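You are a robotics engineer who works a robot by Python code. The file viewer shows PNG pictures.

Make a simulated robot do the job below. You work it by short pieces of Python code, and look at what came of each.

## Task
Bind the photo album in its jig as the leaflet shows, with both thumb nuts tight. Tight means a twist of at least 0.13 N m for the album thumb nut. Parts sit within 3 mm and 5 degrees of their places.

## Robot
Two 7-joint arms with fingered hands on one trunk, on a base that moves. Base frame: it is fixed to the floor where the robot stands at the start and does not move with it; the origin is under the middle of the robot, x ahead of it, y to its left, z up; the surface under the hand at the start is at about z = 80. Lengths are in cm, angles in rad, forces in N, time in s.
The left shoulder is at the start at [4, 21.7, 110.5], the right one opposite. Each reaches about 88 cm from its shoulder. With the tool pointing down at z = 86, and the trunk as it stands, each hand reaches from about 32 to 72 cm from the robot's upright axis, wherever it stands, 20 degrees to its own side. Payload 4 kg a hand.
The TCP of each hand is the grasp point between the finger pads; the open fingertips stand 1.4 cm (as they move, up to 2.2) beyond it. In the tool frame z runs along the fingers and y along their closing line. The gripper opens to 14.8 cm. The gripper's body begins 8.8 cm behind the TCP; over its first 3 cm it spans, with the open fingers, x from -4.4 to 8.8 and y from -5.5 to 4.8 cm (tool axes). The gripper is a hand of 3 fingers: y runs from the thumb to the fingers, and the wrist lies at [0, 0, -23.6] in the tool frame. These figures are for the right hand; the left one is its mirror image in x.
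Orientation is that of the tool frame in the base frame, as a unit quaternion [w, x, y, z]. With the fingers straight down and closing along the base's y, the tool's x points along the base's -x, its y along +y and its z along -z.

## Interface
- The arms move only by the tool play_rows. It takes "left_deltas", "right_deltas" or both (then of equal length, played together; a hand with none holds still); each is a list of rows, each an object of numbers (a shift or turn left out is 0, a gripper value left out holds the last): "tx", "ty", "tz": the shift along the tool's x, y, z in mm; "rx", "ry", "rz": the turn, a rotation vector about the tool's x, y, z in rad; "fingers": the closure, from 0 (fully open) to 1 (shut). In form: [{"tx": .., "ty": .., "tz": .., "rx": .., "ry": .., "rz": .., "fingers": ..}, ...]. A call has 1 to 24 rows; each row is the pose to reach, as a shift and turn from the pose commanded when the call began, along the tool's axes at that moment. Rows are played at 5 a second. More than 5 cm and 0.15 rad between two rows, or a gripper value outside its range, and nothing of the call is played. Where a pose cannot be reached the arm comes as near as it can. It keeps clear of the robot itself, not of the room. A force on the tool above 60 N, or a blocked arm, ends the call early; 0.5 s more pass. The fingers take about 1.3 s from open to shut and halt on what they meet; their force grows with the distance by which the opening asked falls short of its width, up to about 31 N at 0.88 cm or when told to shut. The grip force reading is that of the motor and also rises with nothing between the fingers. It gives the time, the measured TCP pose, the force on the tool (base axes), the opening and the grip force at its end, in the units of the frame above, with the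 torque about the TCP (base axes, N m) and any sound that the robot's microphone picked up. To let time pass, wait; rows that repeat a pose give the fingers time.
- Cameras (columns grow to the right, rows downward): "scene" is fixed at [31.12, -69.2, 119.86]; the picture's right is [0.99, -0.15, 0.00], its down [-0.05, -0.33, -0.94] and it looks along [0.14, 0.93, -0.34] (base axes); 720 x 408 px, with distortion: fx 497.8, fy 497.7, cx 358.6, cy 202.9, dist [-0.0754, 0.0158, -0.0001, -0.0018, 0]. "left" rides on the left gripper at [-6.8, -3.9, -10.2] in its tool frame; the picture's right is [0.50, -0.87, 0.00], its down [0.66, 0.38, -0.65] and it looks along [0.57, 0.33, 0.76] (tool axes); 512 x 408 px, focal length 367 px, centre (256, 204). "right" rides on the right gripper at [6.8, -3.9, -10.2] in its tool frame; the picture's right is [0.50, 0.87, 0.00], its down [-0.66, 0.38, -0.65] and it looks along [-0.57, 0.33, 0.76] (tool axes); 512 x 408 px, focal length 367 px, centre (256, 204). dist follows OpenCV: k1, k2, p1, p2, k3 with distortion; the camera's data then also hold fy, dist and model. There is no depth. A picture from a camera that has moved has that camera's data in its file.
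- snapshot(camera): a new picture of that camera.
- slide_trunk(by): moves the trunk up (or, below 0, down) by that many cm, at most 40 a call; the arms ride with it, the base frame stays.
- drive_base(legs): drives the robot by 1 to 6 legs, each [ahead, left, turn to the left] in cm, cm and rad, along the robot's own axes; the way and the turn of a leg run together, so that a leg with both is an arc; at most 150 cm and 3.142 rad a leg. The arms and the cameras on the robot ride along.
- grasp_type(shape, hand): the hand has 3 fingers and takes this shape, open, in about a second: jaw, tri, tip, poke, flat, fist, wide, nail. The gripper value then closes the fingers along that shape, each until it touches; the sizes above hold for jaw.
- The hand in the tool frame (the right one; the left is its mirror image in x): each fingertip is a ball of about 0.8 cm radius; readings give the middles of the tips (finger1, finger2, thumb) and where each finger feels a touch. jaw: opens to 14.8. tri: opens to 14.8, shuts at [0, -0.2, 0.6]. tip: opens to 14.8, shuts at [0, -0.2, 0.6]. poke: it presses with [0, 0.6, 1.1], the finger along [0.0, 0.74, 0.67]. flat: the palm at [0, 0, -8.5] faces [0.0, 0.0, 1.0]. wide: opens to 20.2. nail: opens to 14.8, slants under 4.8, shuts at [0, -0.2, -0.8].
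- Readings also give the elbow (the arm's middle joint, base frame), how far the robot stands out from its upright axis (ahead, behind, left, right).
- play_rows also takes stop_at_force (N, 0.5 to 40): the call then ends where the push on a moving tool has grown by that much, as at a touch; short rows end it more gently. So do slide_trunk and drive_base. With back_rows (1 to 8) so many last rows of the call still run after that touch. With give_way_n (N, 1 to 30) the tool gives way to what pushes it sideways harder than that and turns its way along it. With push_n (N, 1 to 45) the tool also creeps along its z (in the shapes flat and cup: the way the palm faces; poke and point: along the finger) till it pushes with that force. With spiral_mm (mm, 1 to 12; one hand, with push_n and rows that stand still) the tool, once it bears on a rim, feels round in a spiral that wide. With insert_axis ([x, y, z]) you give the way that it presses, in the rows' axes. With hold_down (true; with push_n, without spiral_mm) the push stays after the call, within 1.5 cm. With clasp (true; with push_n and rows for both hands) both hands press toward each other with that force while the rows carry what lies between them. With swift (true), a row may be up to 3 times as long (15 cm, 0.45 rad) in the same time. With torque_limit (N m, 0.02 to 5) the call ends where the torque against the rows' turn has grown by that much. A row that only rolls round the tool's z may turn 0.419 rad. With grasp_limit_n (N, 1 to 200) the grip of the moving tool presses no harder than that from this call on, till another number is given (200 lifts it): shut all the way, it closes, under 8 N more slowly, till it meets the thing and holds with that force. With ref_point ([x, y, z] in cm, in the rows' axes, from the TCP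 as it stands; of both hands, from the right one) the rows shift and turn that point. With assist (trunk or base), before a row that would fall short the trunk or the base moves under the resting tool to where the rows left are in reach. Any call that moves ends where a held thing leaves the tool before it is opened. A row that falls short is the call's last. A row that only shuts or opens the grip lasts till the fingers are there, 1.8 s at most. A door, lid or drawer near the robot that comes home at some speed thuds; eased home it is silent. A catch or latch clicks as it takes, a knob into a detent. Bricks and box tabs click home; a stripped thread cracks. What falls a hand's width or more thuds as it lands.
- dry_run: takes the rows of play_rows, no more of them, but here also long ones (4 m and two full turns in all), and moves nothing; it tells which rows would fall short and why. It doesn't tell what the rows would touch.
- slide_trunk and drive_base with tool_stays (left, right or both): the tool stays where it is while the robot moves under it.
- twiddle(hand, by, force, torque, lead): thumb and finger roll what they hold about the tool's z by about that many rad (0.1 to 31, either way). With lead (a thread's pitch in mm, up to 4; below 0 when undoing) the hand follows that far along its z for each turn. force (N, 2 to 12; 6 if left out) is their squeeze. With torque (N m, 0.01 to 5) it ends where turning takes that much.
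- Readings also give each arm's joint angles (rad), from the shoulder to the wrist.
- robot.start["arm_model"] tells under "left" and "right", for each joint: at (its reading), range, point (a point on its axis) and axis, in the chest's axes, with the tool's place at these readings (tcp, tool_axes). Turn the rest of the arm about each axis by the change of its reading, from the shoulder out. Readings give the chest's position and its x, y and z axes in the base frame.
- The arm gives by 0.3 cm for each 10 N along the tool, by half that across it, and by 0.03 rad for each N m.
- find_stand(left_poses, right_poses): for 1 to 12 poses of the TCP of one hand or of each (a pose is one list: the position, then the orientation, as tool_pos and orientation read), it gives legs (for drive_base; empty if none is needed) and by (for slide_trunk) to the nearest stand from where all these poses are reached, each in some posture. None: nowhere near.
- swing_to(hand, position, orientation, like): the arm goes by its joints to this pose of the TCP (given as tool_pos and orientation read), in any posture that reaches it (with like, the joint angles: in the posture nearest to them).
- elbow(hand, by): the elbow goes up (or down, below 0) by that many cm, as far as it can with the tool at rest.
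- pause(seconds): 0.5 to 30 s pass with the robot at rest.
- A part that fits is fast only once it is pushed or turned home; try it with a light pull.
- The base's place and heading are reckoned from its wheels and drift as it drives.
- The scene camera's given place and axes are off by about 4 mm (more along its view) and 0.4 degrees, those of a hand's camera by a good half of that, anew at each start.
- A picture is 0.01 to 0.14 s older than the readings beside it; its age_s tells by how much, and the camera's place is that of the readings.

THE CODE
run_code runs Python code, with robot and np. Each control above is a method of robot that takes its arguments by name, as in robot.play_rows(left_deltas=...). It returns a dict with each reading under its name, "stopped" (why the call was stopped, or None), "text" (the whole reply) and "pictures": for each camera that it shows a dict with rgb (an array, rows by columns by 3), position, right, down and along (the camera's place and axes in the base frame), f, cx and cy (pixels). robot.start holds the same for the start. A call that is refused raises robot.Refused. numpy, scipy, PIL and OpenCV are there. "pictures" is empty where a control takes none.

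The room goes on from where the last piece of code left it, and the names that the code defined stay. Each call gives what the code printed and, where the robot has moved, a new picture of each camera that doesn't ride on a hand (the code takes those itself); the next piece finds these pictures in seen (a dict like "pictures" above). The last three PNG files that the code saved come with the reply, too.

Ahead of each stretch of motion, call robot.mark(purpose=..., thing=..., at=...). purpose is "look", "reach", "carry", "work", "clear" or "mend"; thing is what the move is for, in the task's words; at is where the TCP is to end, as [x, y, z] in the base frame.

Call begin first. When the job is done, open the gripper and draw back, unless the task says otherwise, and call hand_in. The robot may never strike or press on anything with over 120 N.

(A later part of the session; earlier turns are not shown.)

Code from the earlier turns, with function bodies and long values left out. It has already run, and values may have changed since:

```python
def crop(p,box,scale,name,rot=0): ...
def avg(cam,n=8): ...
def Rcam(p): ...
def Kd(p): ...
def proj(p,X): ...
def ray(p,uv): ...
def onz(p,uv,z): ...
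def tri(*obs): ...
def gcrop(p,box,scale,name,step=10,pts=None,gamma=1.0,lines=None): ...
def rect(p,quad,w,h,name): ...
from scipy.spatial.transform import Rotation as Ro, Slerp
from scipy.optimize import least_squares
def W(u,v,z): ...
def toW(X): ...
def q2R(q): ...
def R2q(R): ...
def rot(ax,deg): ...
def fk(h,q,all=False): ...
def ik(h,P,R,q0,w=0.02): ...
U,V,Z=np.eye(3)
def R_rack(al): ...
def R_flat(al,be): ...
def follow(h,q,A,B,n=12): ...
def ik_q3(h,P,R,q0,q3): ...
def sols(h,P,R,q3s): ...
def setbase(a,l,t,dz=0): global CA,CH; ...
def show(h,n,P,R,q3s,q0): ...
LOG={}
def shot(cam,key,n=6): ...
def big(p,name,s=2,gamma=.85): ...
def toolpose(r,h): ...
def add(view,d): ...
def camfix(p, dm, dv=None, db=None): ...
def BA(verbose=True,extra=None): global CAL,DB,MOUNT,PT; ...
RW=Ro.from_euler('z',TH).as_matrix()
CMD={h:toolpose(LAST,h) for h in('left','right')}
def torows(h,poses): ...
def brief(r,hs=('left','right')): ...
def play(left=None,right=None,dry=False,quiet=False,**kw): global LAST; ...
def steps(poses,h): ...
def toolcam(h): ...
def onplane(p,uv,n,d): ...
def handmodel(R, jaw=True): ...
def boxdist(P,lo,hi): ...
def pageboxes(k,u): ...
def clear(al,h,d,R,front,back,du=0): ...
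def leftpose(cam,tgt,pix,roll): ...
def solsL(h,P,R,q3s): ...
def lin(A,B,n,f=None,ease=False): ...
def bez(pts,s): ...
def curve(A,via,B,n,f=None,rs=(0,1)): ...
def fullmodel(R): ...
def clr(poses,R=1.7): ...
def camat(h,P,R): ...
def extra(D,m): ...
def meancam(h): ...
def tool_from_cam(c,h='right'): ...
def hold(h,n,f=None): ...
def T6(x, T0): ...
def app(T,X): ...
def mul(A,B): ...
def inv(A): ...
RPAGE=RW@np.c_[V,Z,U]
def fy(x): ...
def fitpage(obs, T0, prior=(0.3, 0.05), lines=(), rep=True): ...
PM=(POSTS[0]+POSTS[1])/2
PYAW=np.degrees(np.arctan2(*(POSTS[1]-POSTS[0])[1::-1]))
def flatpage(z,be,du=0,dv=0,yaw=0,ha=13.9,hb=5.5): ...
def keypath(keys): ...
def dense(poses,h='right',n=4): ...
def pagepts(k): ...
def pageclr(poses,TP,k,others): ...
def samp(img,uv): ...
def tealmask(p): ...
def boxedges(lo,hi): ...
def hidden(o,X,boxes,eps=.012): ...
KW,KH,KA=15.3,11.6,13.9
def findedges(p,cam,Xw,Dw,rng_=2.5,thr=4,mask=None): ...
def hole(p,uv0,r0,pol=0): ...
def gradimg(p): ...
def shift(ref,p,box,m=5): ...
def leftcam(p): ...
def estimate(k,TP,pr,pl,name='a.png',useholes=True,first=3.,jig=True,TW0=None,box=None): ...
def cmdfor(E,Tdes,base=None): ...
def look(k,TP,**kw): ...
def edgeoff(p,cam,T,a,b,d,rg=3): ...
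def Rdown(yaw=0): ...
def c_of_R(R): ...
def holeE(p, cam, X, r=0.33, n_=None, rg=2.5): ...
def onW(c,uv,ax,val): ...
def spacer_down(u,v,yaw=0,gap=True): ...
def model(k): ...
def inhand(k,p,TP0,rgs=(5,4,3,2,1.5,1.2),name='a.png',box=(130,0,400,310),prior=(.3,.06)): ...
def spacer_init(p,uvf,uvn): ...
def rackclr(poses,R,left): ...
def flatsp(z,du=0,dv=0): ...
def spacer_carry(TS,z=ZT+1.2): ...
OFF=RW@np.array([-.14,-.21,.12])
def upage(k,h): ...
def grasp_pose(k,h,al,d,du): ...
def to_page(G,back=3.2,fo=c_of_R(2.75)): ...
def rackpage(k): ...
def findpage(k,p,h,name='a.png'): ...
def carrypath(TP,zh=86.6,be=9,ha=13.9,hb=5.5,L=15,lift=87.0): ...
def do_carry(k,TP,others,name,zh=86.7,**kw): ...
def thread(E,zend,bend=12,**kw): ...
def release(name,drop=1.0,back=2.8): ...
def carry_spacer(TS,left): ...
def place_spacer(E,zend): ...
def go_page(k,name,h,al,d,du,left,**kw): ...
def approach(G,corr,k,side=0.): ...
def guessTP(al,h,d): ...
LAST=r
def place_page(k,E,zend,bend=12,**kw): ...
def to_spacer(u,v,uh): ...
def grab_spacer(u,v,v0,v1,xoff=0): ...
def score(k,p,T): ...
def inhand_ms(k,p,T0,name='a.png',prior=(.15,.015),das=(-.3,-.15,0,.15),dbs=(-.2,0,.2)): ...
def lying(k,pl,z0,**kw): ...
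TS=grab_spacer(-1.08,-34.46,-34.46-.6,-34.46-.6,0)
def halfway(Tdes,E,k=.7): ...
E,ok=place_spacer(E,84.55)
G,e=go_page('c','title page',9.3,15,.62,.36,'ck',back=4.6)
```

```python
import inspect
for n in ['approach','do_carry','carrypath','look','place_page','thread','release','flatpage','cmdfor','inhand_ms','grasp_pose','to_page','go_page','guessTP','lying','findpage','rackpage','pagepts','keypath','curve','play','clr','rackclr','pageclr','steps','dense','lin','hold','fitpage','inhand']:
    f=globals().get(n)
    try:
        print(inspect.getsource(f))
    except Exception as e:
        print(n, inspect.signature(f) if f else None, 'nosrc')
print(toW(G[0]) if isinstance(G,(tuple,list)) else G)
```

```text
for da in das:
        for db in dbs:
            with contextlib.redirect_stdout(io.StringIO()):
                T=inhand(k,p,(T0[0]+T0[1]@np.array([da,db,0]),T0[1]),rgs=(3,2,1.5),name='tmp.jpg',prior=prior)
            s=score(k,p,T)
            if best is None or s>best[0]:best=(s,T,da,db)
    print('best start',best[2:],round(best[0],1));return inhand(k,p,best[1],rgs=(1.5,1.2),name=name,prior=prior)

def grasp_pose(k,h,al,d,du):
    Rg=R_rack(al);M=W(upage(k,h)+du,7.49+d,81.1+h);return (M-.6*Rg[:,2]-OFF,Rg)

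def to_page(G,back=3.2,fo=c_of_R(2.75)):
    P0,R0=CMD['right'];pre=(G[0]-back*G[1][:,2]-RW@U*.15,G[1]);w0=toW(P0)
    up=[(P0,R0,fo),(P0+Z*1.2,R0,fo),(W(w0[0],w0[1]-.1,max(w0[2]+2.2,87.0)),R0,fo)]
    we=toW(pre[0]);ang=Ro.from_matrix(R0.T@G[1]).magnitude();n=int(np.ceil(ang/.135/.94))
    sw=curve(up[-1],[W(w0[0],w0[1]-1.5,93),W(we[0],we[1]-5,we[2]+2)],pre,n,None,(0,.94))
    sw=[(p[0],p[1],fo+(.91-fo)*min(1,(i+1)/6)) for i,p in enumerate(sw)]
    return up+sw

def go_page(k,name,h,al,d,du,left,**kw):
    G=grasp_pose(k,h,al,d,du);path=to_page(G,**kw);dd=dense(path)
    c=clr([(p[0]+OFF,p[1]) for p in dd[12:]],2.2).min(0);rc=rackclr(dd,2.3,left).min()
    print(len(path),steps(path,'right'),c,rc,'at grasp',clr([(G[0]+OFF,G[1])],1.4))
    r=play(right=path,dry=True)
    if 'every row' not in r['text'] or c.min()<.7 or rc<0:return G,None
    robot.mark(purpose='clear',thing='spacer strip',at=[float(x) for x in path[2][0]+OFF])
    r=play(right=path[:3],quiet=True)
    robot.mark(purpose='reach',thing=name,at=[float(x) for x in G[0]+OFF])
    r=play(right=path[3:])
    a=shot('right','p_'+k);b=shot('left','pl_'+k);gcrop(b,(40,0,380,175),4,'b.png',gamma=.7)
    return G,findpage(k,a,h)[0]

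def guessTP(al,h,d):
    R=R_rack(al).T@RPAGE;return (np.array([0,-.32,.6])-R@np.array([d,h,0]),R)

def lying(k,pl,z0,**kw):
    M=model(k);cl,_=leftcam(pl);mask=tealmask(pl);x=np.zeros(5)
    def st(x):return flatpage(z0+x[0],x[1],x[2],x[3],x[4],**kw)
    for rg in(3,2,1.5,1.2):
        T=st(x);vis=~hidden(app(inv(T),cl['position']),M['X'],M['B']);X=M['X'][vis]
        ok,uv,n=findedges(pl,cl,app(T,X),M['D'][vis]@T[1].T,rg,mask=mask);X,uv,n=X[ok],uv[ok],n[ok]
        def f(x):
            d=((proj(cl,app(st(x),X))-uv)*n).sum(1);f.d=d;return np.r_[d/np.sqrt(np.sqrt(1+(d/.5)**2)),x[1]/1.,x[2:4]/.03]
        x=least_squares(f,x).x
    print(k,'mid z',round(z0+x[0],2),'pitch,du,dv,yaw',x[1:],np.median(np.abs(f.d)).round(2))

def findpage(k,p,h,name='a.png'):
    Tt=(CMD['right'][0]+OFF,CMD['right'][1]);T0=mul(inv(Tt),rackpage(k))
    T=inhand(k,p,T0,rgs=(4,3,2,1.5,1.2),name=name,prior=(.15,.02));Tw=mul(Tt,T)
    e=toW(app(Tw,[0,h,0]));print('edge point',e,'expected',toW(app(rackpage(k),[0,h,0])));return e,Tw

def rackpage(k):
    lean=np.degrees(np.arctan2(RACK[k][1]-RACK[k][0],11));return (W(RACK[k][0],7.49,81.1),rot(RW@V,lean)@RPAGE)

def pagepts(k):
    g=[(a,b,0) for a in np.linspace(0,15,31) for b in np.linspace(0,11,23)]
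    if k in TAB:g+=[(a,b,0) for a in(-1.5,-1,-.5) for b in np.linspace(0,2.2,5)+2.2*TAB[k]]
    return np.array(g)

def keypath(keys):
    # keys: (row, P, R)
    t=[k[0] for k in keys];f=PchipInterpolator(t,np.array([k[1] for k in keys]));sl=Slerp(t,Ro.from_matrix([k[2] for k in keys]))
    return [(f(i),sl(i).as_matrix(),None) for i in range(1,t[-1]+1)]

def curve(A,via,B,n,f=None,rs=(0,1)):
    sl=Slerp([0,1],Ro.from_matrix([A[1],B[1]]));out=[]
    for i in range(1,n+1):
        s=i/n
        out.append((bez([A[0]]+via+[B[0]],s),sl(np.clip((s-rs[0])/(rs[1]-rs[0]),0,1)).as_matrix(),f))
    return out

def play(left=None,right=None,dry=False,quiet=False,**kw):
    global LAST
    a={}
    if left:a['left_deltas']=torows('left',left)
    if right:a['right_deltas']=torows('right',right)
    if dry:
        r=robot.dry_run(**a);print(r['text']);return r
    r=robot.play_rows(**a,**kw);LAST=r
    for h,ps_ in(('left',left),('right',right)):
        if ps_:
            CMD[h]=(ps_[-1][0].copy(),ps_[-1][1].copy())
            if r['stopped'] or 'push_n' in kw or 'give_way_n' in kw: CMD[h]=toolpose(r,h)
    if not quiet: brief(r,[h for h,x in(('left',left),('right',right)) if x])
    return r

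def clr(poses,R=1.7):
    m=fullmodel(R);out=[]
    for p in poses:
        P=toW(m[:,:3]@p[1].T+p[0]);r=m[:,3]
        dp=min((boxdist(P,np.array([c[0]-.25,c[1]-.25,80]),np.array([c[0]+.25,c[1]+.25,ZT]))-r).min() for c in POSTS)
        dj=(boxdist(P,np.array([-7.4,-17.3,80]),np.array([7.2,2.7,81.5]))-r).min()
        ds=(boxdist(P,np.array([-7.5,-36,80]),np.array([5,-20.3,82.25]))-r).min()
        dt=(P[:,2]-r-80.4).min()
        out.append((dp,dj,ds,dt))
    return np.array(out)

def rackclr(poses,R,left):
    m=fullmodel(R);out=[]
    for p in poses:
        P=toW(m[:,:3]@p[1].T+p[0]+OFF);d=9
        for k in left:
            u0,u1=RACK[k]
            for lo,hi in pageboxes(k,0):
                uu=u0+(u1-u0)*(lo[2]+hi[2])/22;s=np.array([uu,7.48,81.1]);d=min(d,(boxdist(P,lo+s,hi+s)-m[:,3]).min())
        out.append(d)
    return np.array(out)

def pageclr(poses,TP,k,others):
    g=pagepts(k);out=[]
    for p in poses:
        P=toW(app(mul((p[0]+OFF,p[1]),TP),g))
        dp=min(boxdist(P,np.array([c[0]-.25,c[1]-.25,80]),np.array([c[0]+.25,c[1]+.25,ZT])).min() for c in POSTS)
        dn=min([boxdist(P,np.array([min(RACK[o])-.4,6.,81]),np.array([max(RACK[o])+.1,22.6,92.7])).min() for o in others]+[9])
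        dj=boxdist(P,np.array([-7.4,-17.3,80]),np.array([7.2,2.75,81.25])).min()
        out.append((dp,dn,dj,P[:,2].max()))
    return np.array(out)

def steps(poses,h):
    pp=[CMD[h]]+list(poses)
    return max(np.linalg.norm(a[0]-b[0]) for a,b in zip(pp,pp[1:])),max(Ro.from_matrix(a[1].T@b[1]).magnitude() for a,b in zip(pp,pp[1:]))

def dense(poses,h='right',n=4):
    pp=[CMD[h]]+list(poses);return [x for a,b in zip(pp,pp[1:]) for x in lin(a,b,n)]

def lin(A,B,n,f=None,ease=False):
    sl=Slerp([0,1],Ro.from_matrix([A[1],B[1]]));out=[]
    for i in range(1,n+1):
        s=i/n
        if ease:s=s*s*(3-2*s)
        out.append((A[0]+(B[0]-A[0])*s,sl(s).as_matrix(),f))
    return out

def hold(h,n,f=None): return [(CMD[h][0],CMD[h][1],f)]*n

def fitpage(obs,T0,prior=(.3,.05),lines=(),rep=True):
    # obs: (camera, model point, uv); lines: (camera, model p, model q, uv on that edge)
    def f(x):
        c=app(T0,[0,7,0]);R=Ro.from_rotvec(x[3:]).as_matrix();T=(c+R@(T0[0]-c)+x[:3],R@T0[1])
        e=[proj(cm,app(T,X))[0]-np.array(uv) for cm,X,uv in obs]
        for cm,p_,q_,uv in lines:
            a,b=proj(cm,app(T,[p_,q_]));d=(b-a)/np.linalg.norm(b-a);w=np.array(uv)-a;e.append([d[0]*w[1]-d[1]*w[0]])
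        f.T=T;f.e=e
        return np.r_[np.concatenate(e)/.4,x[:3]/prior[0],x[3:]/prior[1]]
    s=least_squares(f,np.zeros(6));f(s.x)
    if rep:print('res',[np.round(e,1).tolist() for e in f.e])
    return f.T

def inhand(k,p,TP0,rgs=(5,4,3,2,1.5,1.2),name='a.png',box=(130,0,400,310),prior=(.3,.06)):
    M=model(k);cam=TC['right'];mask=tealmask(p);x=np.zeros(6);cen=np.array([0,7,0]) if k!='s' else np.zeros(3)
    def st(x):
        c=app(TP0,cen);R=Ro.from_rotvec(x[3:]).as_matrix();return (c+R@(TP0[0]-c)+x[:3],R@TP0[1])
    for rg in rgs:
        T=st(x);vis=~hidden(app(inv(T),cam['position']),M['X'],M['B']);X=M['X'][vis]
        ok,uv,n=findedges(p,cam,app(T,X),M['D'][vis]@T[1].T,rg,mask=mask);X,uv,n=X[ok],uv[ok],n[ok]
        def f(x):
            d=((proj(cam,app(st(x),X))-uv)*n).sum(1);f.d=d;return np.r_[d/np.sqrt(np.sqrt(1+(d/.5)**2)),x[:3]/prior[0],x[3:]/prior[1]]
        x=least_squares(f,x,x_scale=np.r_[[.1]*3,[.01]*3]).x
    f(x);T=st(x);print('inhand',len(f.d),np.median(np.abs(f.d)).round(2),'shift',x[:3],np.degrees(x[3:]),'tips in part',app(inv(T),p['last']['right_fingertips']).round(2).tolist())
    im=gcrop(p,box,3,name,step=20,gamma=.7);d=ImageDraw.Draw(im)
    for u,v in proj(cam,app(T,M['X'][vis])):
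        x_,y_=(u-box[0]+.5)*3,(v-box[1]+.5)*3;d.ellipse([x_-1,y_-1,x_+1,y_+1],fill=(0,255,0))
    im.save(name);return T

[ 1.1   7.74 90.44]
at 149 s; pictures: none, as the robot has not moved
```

```python
a=approach(G,(-.05,0,0),'c')
if a is not None:
    TP=inhand_ms('c',a,guessTP(15,9.3,.62))
```

```text
t 152.4 stopped None
right W [ 1.05  7.46 90.55] err [-0.01 -0.28  0.11] [ 0.05  0.06 -0.08] F [-0.03 -0.41  0.4 ] T [-0.   -0.01 -0.02] w 1.41 gf 0.1
   q [1.127, 0.565, -1.407, 1.885, -1.311, 0.48, -2.489] elbow [-10.03 -41.15  96.9 ] tips [[1.17, 0.73, 0.58], [-1.32, 0.75, 0.5], [0.05, -1.51, 0.55]]
   > right joints allow a turn about the tool's z of: [6.283, -0.524]
t 153.7 stopped None
right W [ 0.9   7.49 90.58] err [-0.16 -0.25  0.14] [ 0.05  0.06 -0.08] F [-0.79  0.48 -0.5 ] T [-0.02 -0.03  0.  ] w 0.16 gf 30.5
   q [1.129, 0.564, -1.408, 1.887, -1.314, 0.476, -2.484] elbow [-10.44 -41.08  97.02] tips [[0.53, 0.43, 0.43], [-0.48, 0.44, 0.43], [-0.08, -0.77, 0.45]]
   > left_mean force: [0.31, -0.09, -0.17]
   > right_mean force: [-0.04, 0.14, -0.05]
   > right_touch: [-, -, [-0.03, -0.4, 0.56]]
   > right joints allow a turn about the tool's z of: [6.283, -0.524]
best start (-0.3, 0.2) 119.7
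inhand 217 0.26 shift [0.01 0.   0.  ] [-0.02  0.05 -0.06] tips in part [[0.85, 9.68, 0.77], [0.6, 8.7, 0.76], [0.72, 9.11, -0.44]]
at 154 s; pictures: scene, a.png
```

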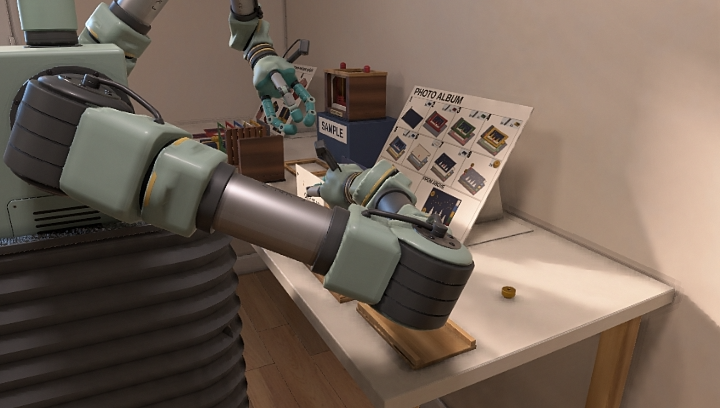

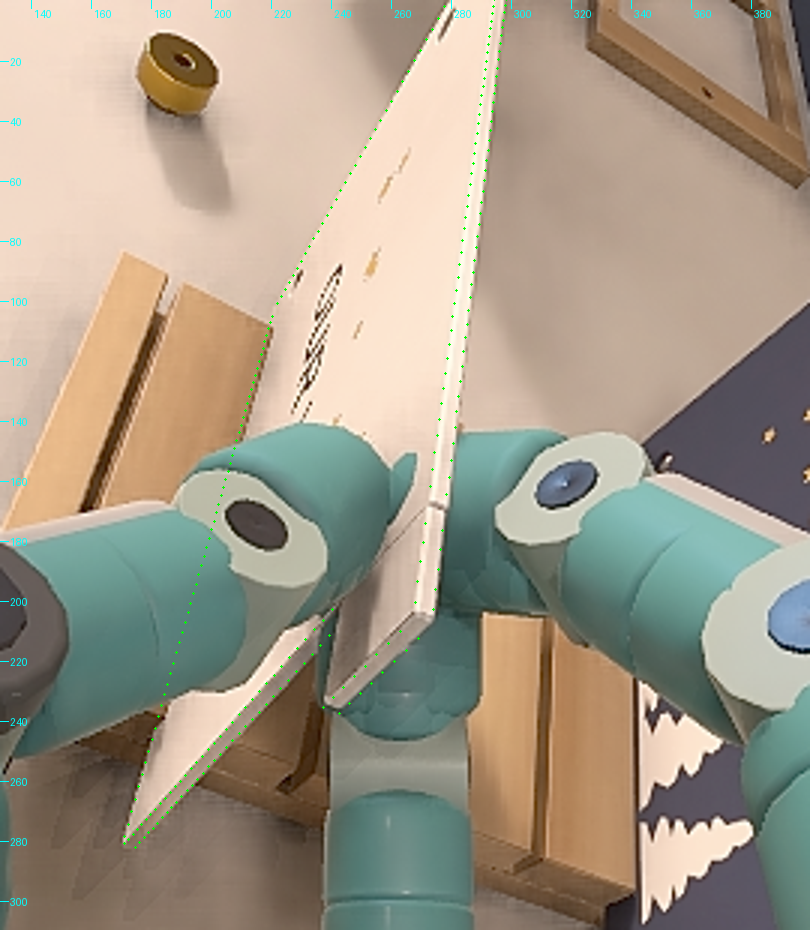

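```python
if do_carry('c',TP,'k','title page',zh=86.8):
    a=shot('right','c_c');TP=inhand_ms('c',a,TP,prior=(.15,.03),das=(-.15,0,.15),dbs=(0,))
    E=look('c',TP);E=look('c',E['TP'],first=2)
```

```text
(np.float64(3.514255352617044), 0.13250707666121087) page clr [ 1.53  7.77  5.18 89.21] 98.09151575610021 early [ 3.34  9.    2.54 92.37] hand [2.32 4.4  4.08 5.34]
every row is in reach
right fingertips at the last pose, as now bent (base frame): [[48.5, 4.8, 88.1], [47.6, 4.3, 88.1], [48.0, 4.8, 89.3]]
t 158.8 stopped None
right W [  3.64 -13.75  88.55] err [-0.12 -0.29  0.07] [ 0.11 -0.05 -0.32] F [-0.12  0.57  0.1 ] T [-0.01  0.01  0.03] w 0.16 gf 30.7
   q [1.119, 0.817, -1.405, 1.4, -0.768, 1.447, -2.107] elbow [-15.17 -48.62  98.89] tips [[0.53, 0.43, 0.43], [-0.36, 0.32, 0.52], [-0.08, -0.77, 0.45]]
   > right_touch: [-, -, [0.05, -0.26, 0.56]]
   > right joints allow a turn about the tool's z of: [5.76, -1.047]
best start (0.15, 0) 128.7
inhand 225 0.18 shift [ 0.02 -0.02 -0.05] [-0.04 -0.02 -0.02] tips in part [[0.88, 9.59, 0.77], [0.76, 8.71, 0.64], [0.75, 9.03, -0.45]]
fit [('r', 228, 0.26), ('l', 157, 0.3), ('j', 92, 0.44)] lshift [-0.62  0.31] holes [([-0.27, -0.01], 3.3, 253), ([0.1, 0.12], 3.6, 295)]
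 moved in hand [-0.18  0.12 -0.09] [ 0.16  0.13 -0.3 ]  cam corr [-0.04 -0.07  0.12] [ 0.05 -0.03  0.05]
 hole-post mm: A [-4.36 -0.23 15.26] B [-4.41  0.82 15.48]  pitch 8.6
fit [('r', 228, 0.27), ('l', 157, 0.28), ('j', 91, 0.42)] lshift [-0.62  0.31] holes [([-0.27, -0.0], 3.3, 248), ([0.1, 0.12], 3.6, 291)]
 moved in hand [-0.01  0.   -0.  ] [ 0.01  0.01 -0.03]  cam corr [-0.05 -0.07  0.11] [ 0.04 -0.03  0.05]
 hole-post mm: A [-4.36 -0.19 15.31] B [-4.4   0.83 15.52]  pitch 8.5
at 159 s; pictures: scene, a.png
```

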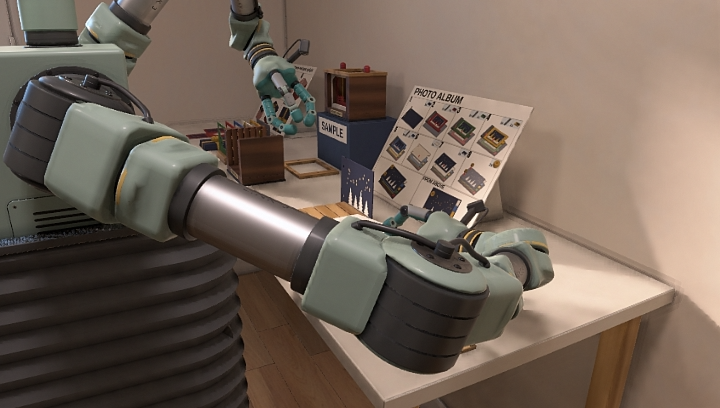

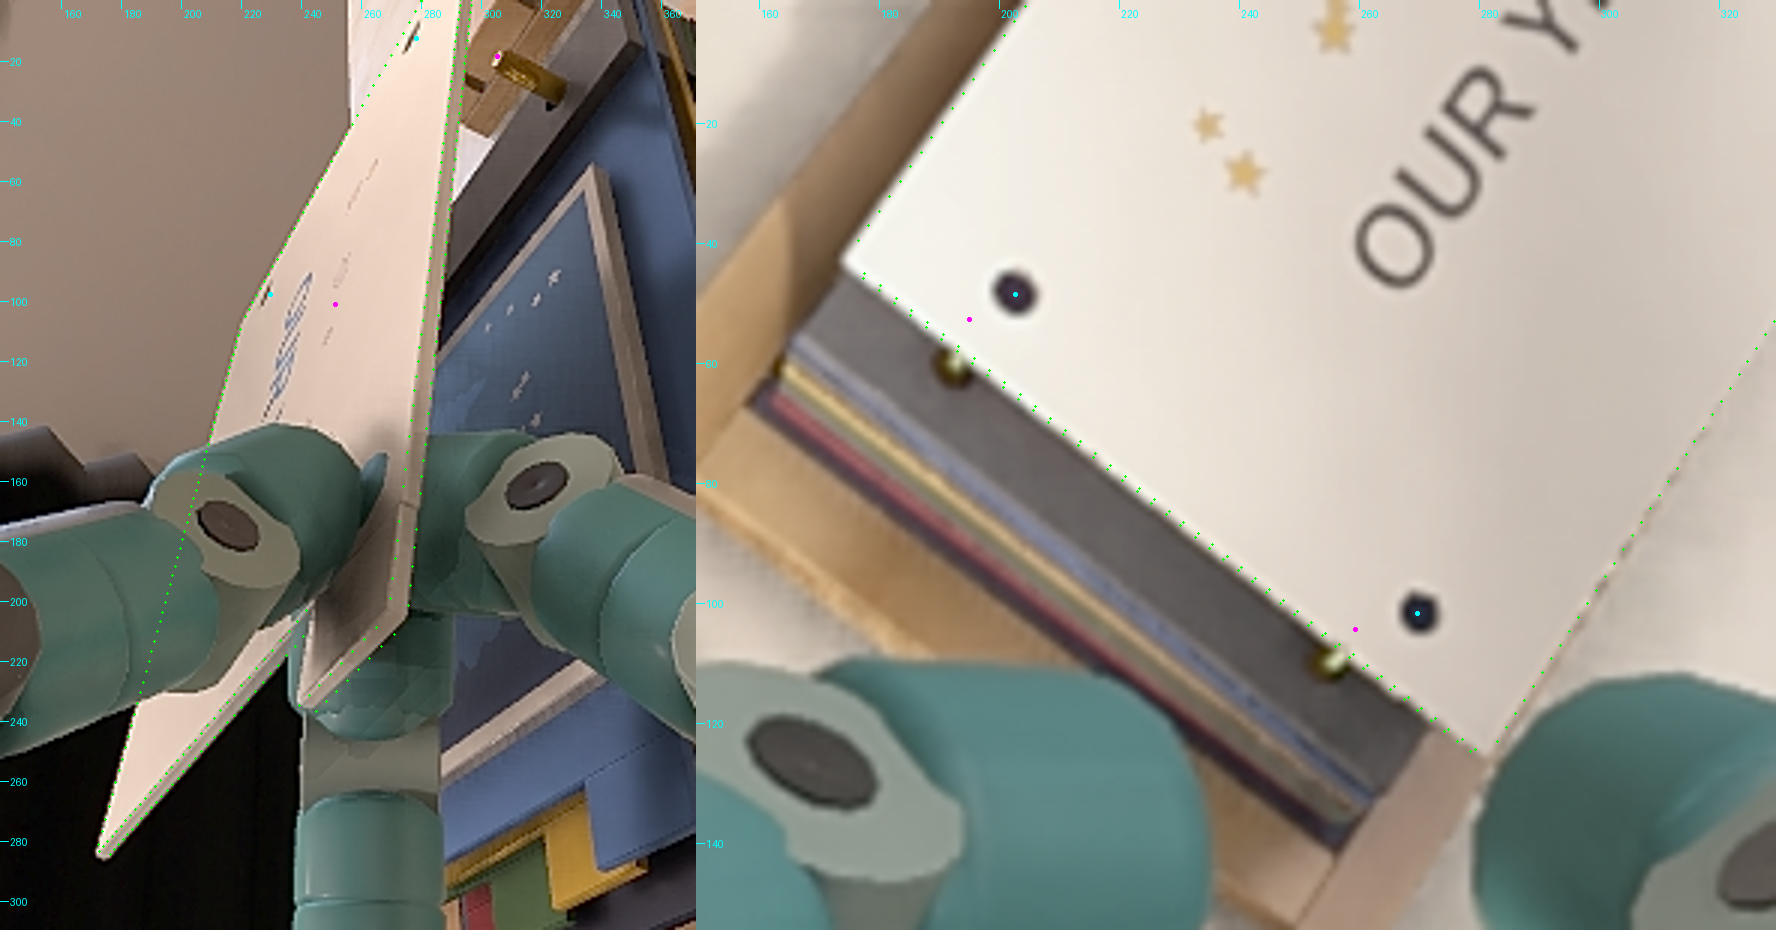

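```python
E,ok=place_page('c',E,84.2,11)
print(ok)
```

```text
t 160.1 stopped None
right W [  3.92 -13.68  87.43] err [-0.09 -0.12  0.27] [ 0.21 -0.1  -0.18] F [-0.13 -0.38 -0.5 ] T [-0.02 -0.03  0.01] w 0.16 gf 30.8
   q [1.11, 0.808, -1.433, 1.37, -0.738, 1.44, -2.154] elbow [-15.08 -48.43  98.73] tips [[0.53, 0.43, 0.43], [-0.36, 0.32, 0.52], [-0.08, -0.77, 0.45]]
   > right_touch: [-, -, [0.07, -0.26, 0.46]]
   > right joints allow a turn about the tool's z of: [5.76, -0.873]
fit [('r', 226, 0.22), ('l', 161, 0.17), ('j', 83, 0.39)] lshift [-0.69  0.31] holes []
 moved in hand [-0.03 -0.01 -0.01] [ 0.01  0.02 -0.11]  cam corr [-0.06 -0.08  0.13] [ 0.09 -0.04  0.07]
 hole-post mm: A [1.   1.14 4.18] B [0.95 0.9  4.33]  pitch 8.1
hand clr [11.83  1.96  1.5   2.71]
t 161.5 stopped None
right W [  3.83 -13.76  86.66] err [-0.13 -0.2   0.26] [ 0.17  0.01 -0.38] F [ 0.23  1.93 -0.1 ] T [ 0.03 -0.    0.05] w 0.16 gf 30.5
   q [1.124, 0.812, -1.449, 1.381, -0.768, 1.421, -2.115] elbow [-14.96 -48.42  98.93] tips [[0.53, 0.43, 0.43], [-0.36, 0.32, 0.52], [-0.08, -0.77, 0.45]]
   > right_touch: [-, -, [-0.01, -0.31, 0.55]]
   > right joints allow a turn about the tool's z of: [5.76, -1.047]
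fit [('r', 227, 0.3), ('l', 166, 0.2), ('j', 70, 0.41)] lshift [-0.56  0.19] holes []
 moved in hand [ 0.04  0.04 -0.02] [ 1.05 -0.17  0.02]  cam corr [-0.04 -0.1   0.11] [ 0.09 -0.03  0.01]
 hole-post mm: A [-0.01  0.06 -7.56] B [-0.05 -0.15 -7.28]  pitch 9.8
True
at 162 s; pictures: scene, b.png, a.png
```

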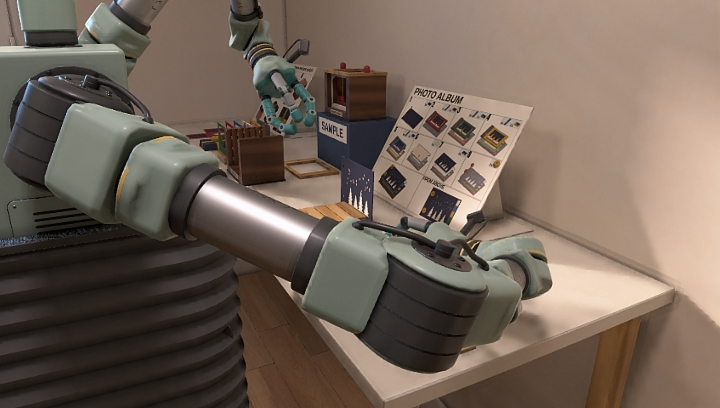

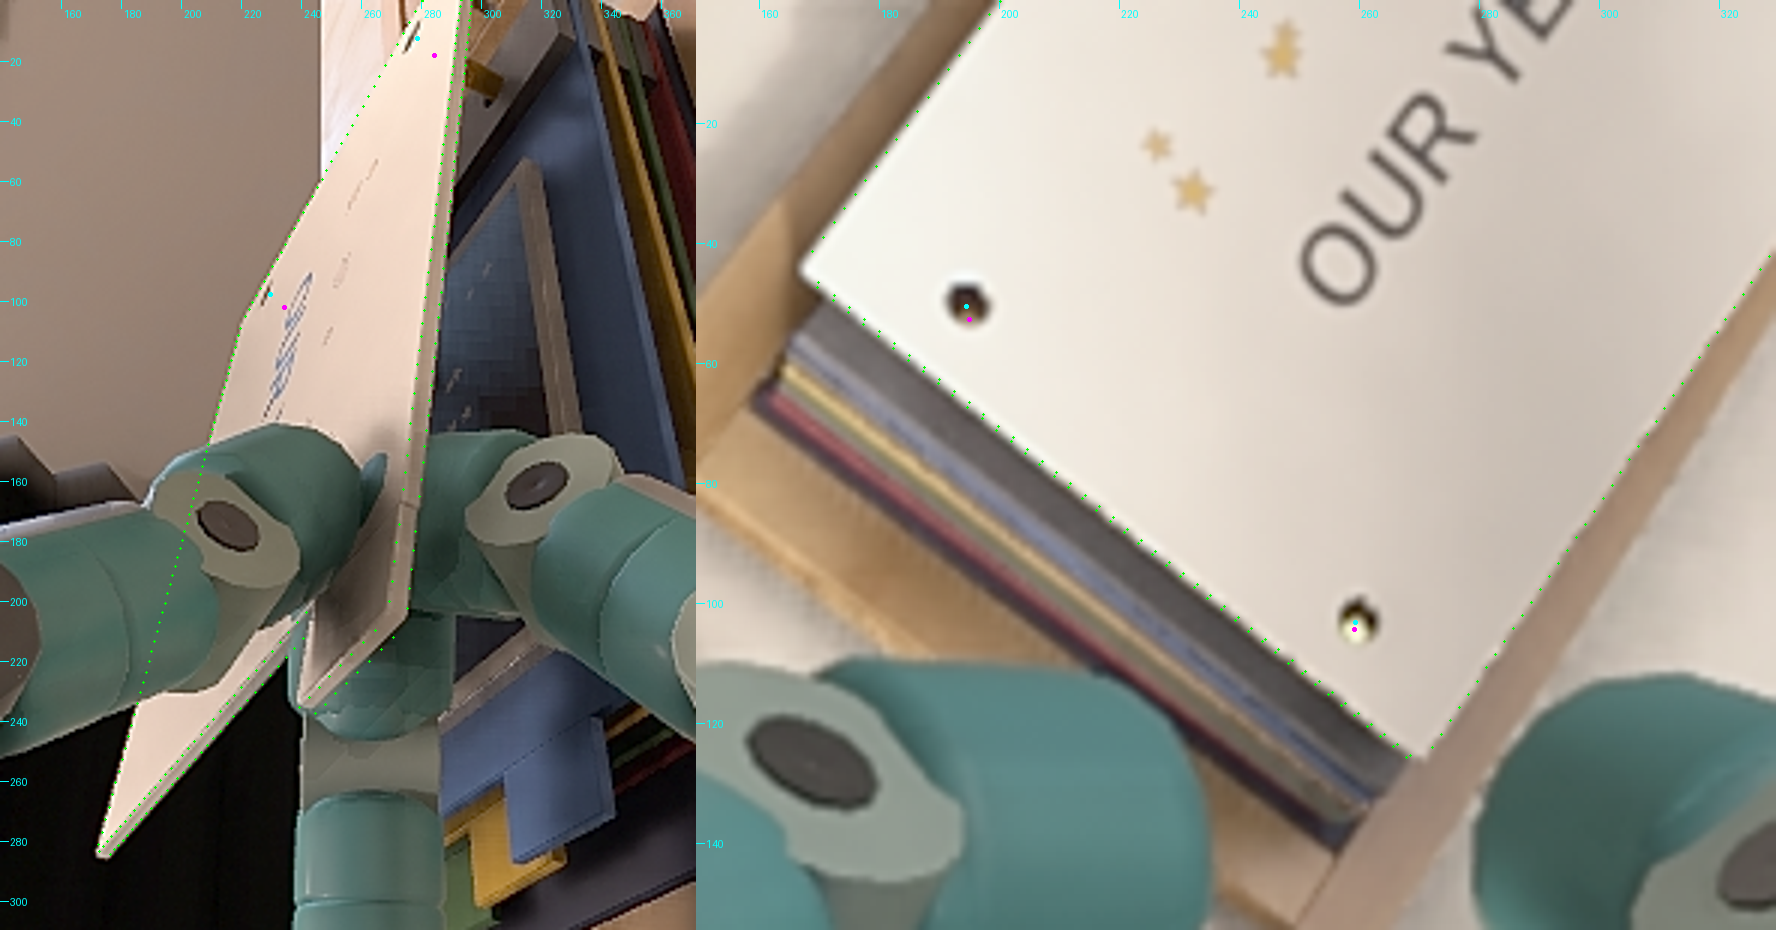

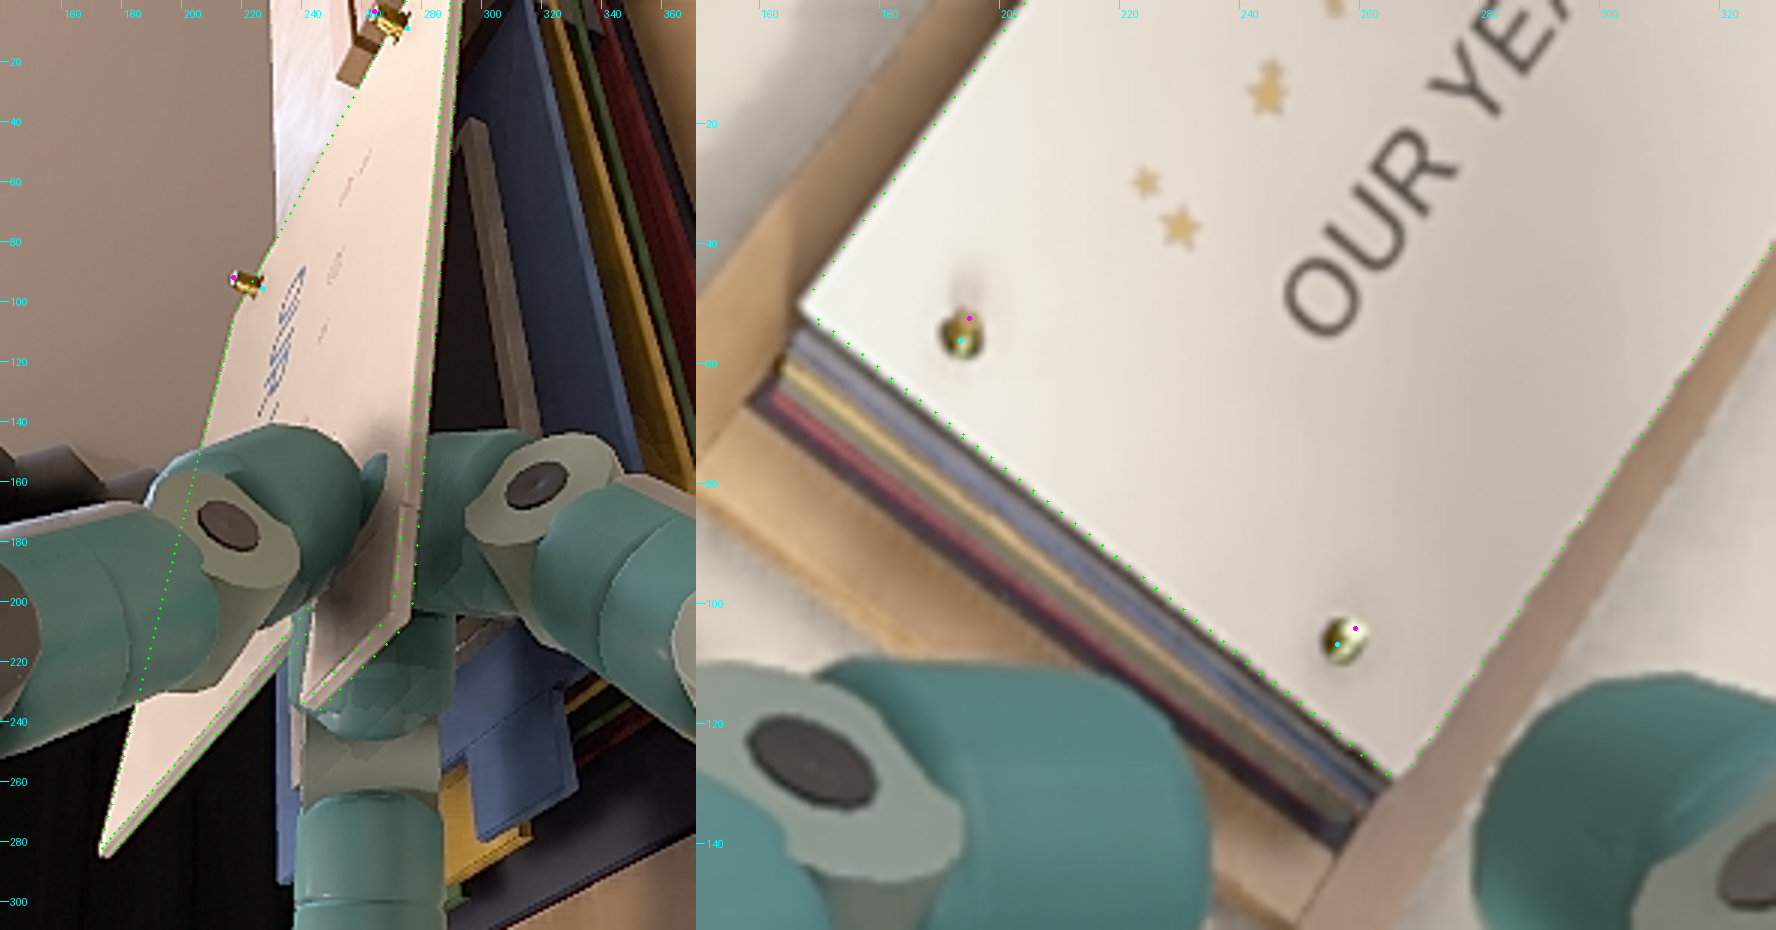

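```python
r=release('title page',.35,4.4);brief(r,['right'])
a=shot('right','rel_c');b=shot('left','rell_c',8)
lying('c',b,83.8)
gcrop(b,(120,0,400,175),5,'b.png',gamma=.8);big(a,'a.png')
```

```text
release clr [11.8   2.22  2.1   3.21]
t 163.9 stopped None
right W [  3.78 -18.22  86.32] err [-0.18 -0.26  0.13] [ 0.04 -0.05 -0.46] F [ 0.16 -0.16 -0.6 ] T [0.02 0.03 0.  ] w 2.15 gf 0.0
   q [1.279, 0.894, -1.546, 1.44, -0.955, 1.435, -1.93] elbow [-15.49 -50.52 102.94] tips [[1.62, 1.03, 0.64], [-1.47, 0.92, 0.62], [-0.04, -1.82, 0.58]]
   > right joints allow a turn about the tool's z of: [5.411, -1.047]
c mid z 83.76 pitch,du,dv,yaw [ 0.31 -0.    0.04 -0.39] 0.31
at 164 s; pictures: scene, b.png, a.png
```

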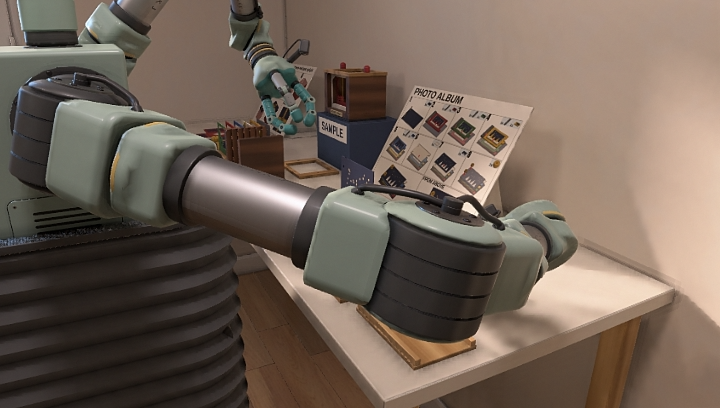

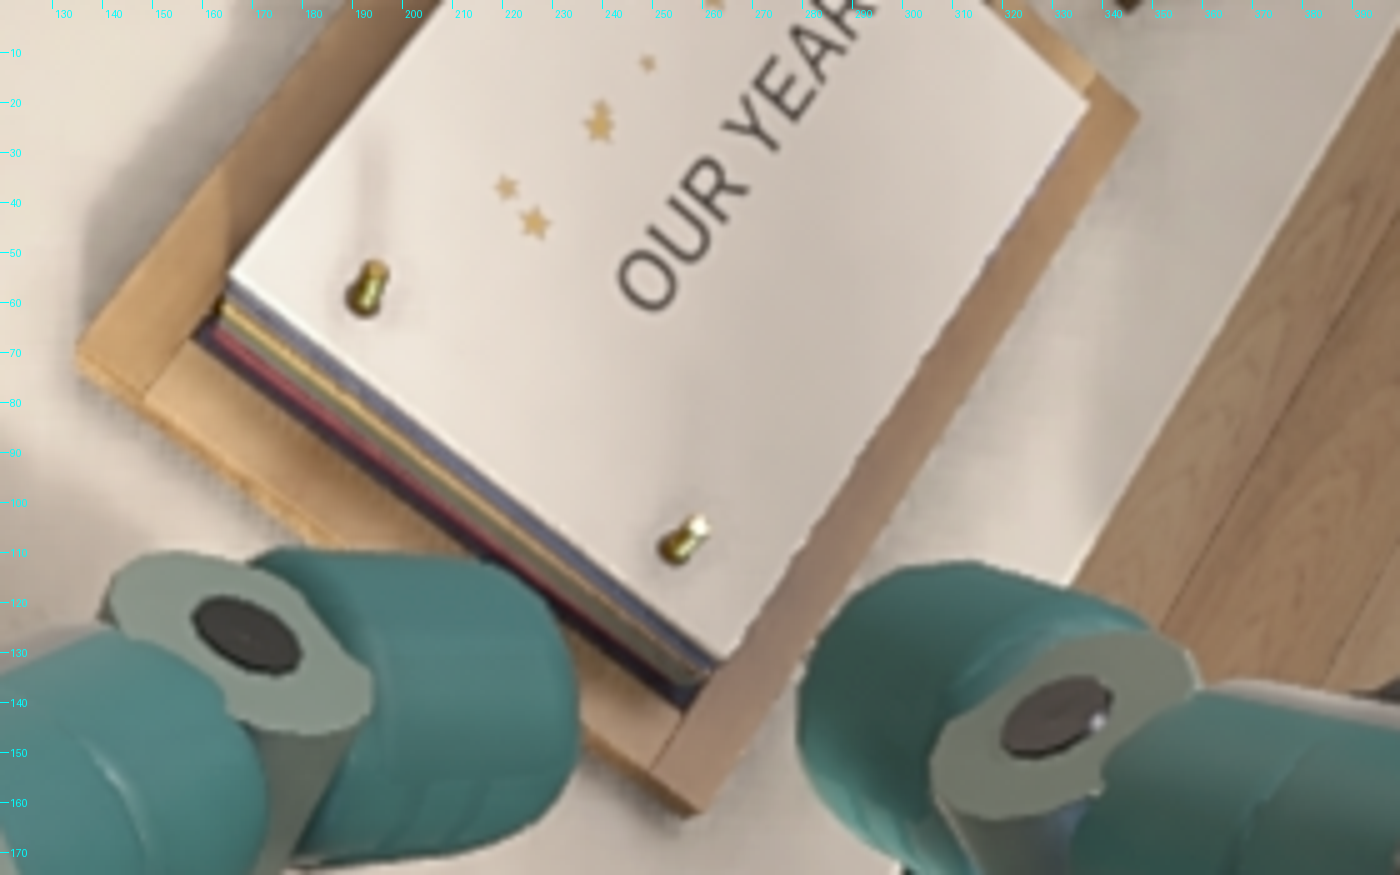

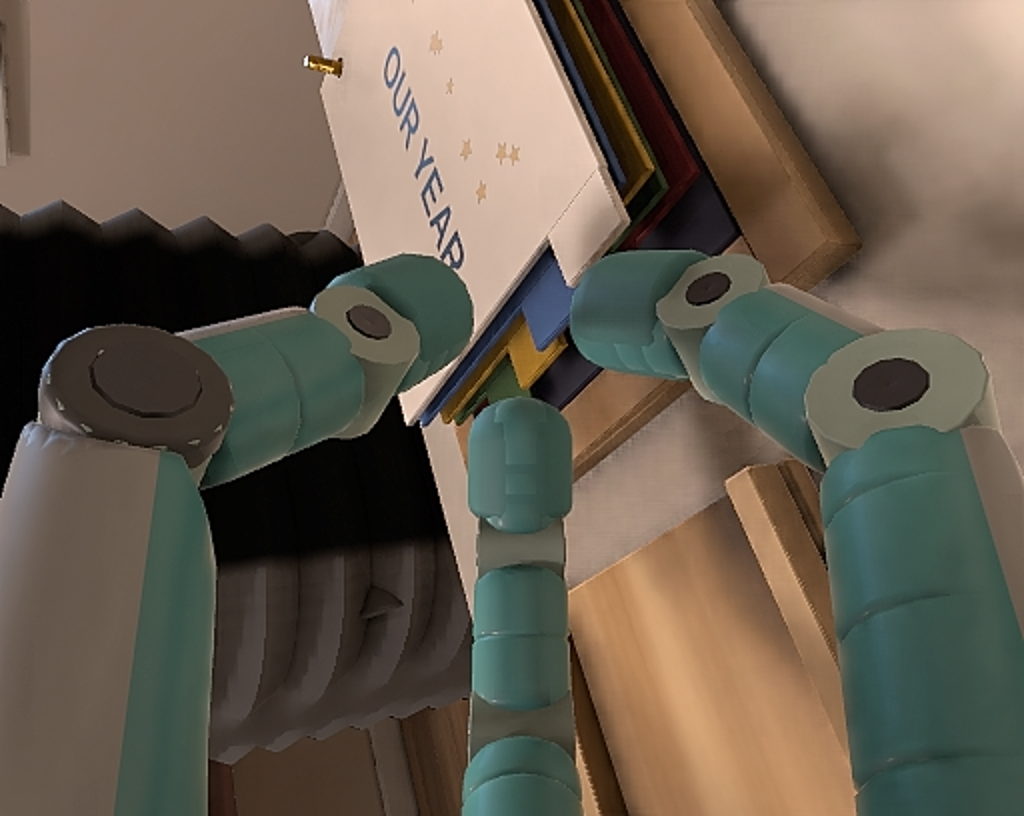

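```python
q0=np.array(LAST['right_joint angles'])
for al,h in((15,8.5),(20,8.5),(24,8.5),(28,8.5),(24,7.5)):
    G=grasp_pose('k',h,al,.8,.36)
    q1,e1=follow('right',q0,CMD['right'],G,20)
    TPk=guessTP(al,h,.8);Pe=mul(flatpage(85.5,9,ha=KA,hb=KH/2),inv(TPk))
    q2,e2=follow('right',q1,G,Pe,20)
    m=fullmodel(1.4);P=toW(m[:,:3]@G[1].T+G[0]+OFF)
    cap=(boxdist(P,np.array([11.7,1,80]),np.array([14,3.4,82.1]))-m[:,3]).min()
    print(al,h,'rack',q1,round(e1,2),'flat',q2,round(e2,2),'cap',round(cap,2),clr([(G[0]+OFF,G[1])],1.4))
print(PM,PYAW,RPAGE)
big(LOG['p_c'],'a.png');big(LOG['g_c'],'b.png')
```

```text
15 8.5 rack [ 1.08  0.35 -1.16  1.32 -1.21  0.93 -2.99] 0.0 flat [ 1.05  0.8  -1.32  1.38 -0.85  1.48 -2.12] 0.0 cap 3.88 [[ 6.64  8.12 10.24  5.55]]
20 8.5 rack [ 1.17  0.37 -1.28  1.34 -1.2   0.88 -2.91] 0.0 flat [ 1.14  0.75 -1.45  1.28 -0.83  1.61 -2.24] 0.0 cap 4.4 [[ 7.06  8.36 12.16  6.08]]
24 8.5 rack [ 1.23  0.36 -1.33  1.35 -1.25  0.89 -2.82] 0.0 flat [ 1.17  0.7  -1.5   1.2  -0.87  1.74 -2.31] 0.0 cap 4.84 [[ 7.36  8.54 13.72  6.51]]
28 8.5 rack [ 1.28  0.36 -1.38  1.36 -1.29  0.9  -2.75] 0.0 flat [ 1.2   0.65 -1.54  1.11 -0.91  1.87 -2.4 ] 0.0 cap 5.23 [[ 7.67  8.71 15.3   6.85]]
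24 7.5 rack [ 1.21  0.36 -1.33  1.34 -1.25  0.88 -2.85] 0.0 flat [ 1.16  0.73 -1.49  1.26 -0.86  1.7  -2.29] 0.0 cap 3.84 [[ 6.61  7.88 12.85  5.51]]
[-0.13 -0.17 85.21] -0.16000978280823933 [[-0.32  0.    0.95]
 [ 0.95  0.    0.32]
 [ 0.    1.    0.  ]]
at 164 s; pictures: a.png, b.png
```

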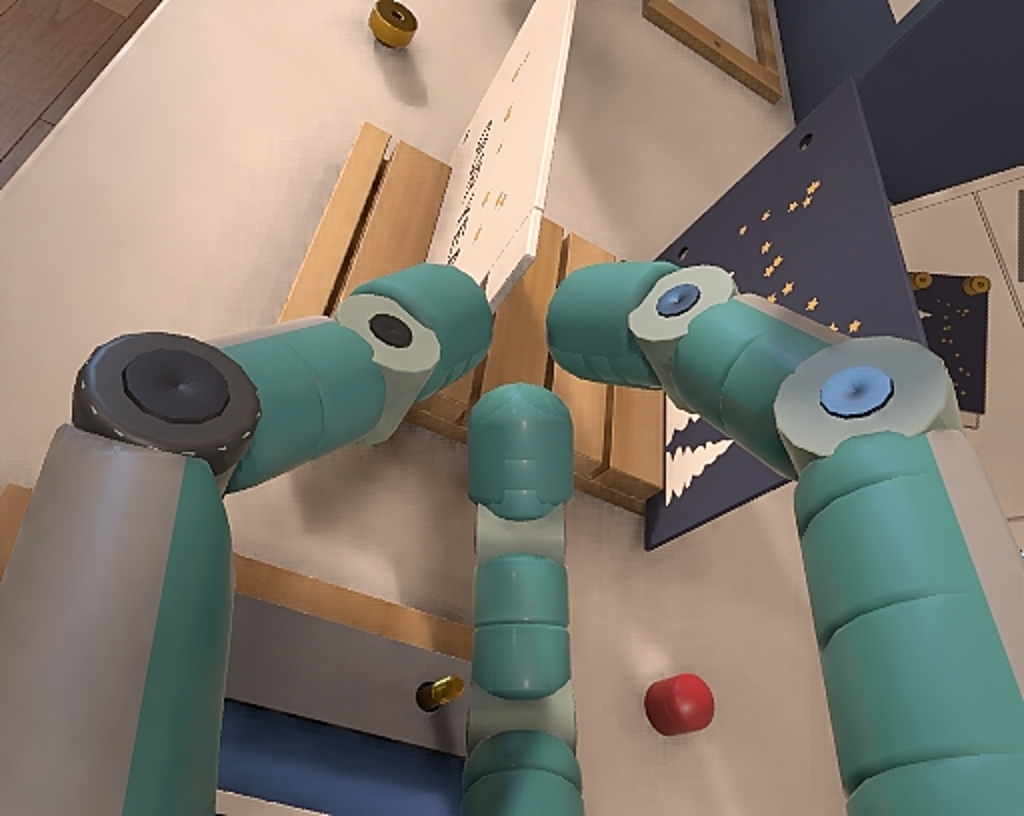

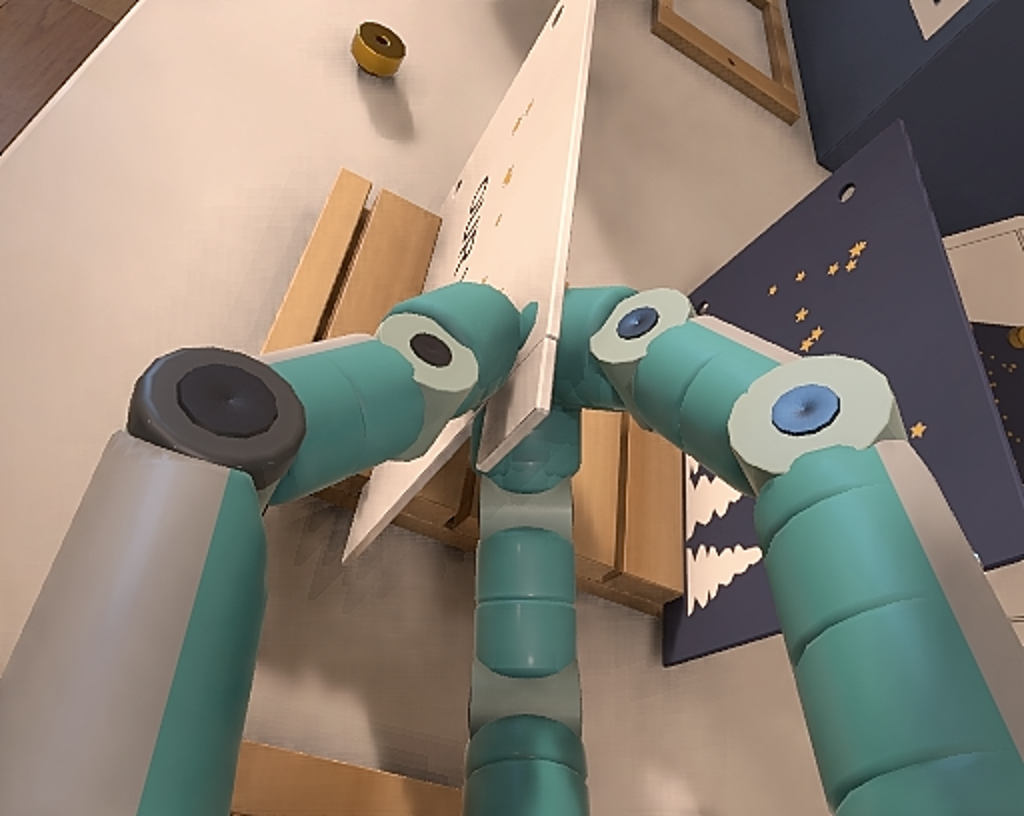

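```python
G=grasp_pose('k',8.,22,.85,.33)
P0,R0=CMD['right'];w0=toW(P0);pre=(G[0]-3.4*G[1][:,2]-RW@U*.15,G[1]);we=toW(pre[0])
ang=Ro.from_matrix(R0.T@G[1]).magnitude();n=int(np.ceil(ang/.135/.92));print(ang,n)
path=curve((P0,R0),[W(w0[0]+.5,w0[1]-.5,w0[2]+6),W(we[0],we[1]-6,we[2]+2.4)],pre,n,None,(0.03,.95))
path=[(p[0],p[1],.86+(.9-.86)*min(1,(i+1)/6)) for i,p in enumerate(path)]
dd=dense(path)
def albumclr(poses,R,top=83.9):
    m=fullmodel(R);out=[]
    for p in poses:
        P=toW(m[:,:3]@p[1].T+p[0]+OFF);out.append((boxdist(P,np.array([-6,-15.6,80]),np.array([5.7,1.3,top]))-m[:,3]).min())
    return np.array(out)
c=clr([(p[0]+OFF,p[1]) for p in dd],1.8).min(0);ac=albumclr(dd,1.8);rc=rackclr(dd,1.6,'k').min()
print(steps(path,'right'),c,ac[:8],ac.min(),rc)
r=play(right=path,dry=True)
if 'every row' in r['text'] and c.min()>.7 and ac.min()>.2 and rc>.2:
    robot.mark(purpose='reach',thing='front cover',at=[float(x) for x in G[0]+OFF])
    r=play(right=path)
    a=shot('right','p_k');e,Tw=findpage('k',a,8.);big(a,'b.png')
```

```text
1.6235272512707684 14
(np.float64(2.3635871972148323), 0.12605025242785486) [6.9  3.   2.78 3.97] [1.66 1.83 2.02 2.23 2.38 2.56 2.77 3.  ] 1.6627846395968513 1.1142878090381667
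every row is in reach
right fingertips at the last pose, as now bent (base frame): [[51.0, 25.6, 91.9], [51.3, 24.5, 89.0], [48.5, 24.2, 90.4]]
t 167.3 stopped None
right W [12.06  4.67 90.51] err [-0.05 -0.17  0.03] [-0.08 -0.04 -0.29] F [-0.54 -0.03  0.1 ] T [-0.01  0.    0.01] w 1.45 gf 0.0
   q [1.206, 0.459, -1.29, 1.443, -1.227, 0.901, -2.841] elbow [ -7.39 -37.86  98.81] tips [[1.29, 0.8, 0.59], [-1.33, 0.88, 0.61], [-0.02, -1.53, 0.63]]
   > right joints allow a turn about the tool's z of: [6.283, -0.175]
inhand 125 0.26 shift [0.04 0.09 0.09] [ 0.38  1.27 -1.27] tips in part [[-1.86, 10.51, 0.88], [-2.88, 8.1, 0.94], [-2.31, 9.29, -1.46]]
edge point [11.87  7.57 89.1 ] expected [11.8   7.49 89.1 ]
at 167 s; pictures: scene, a.png, b.png
```

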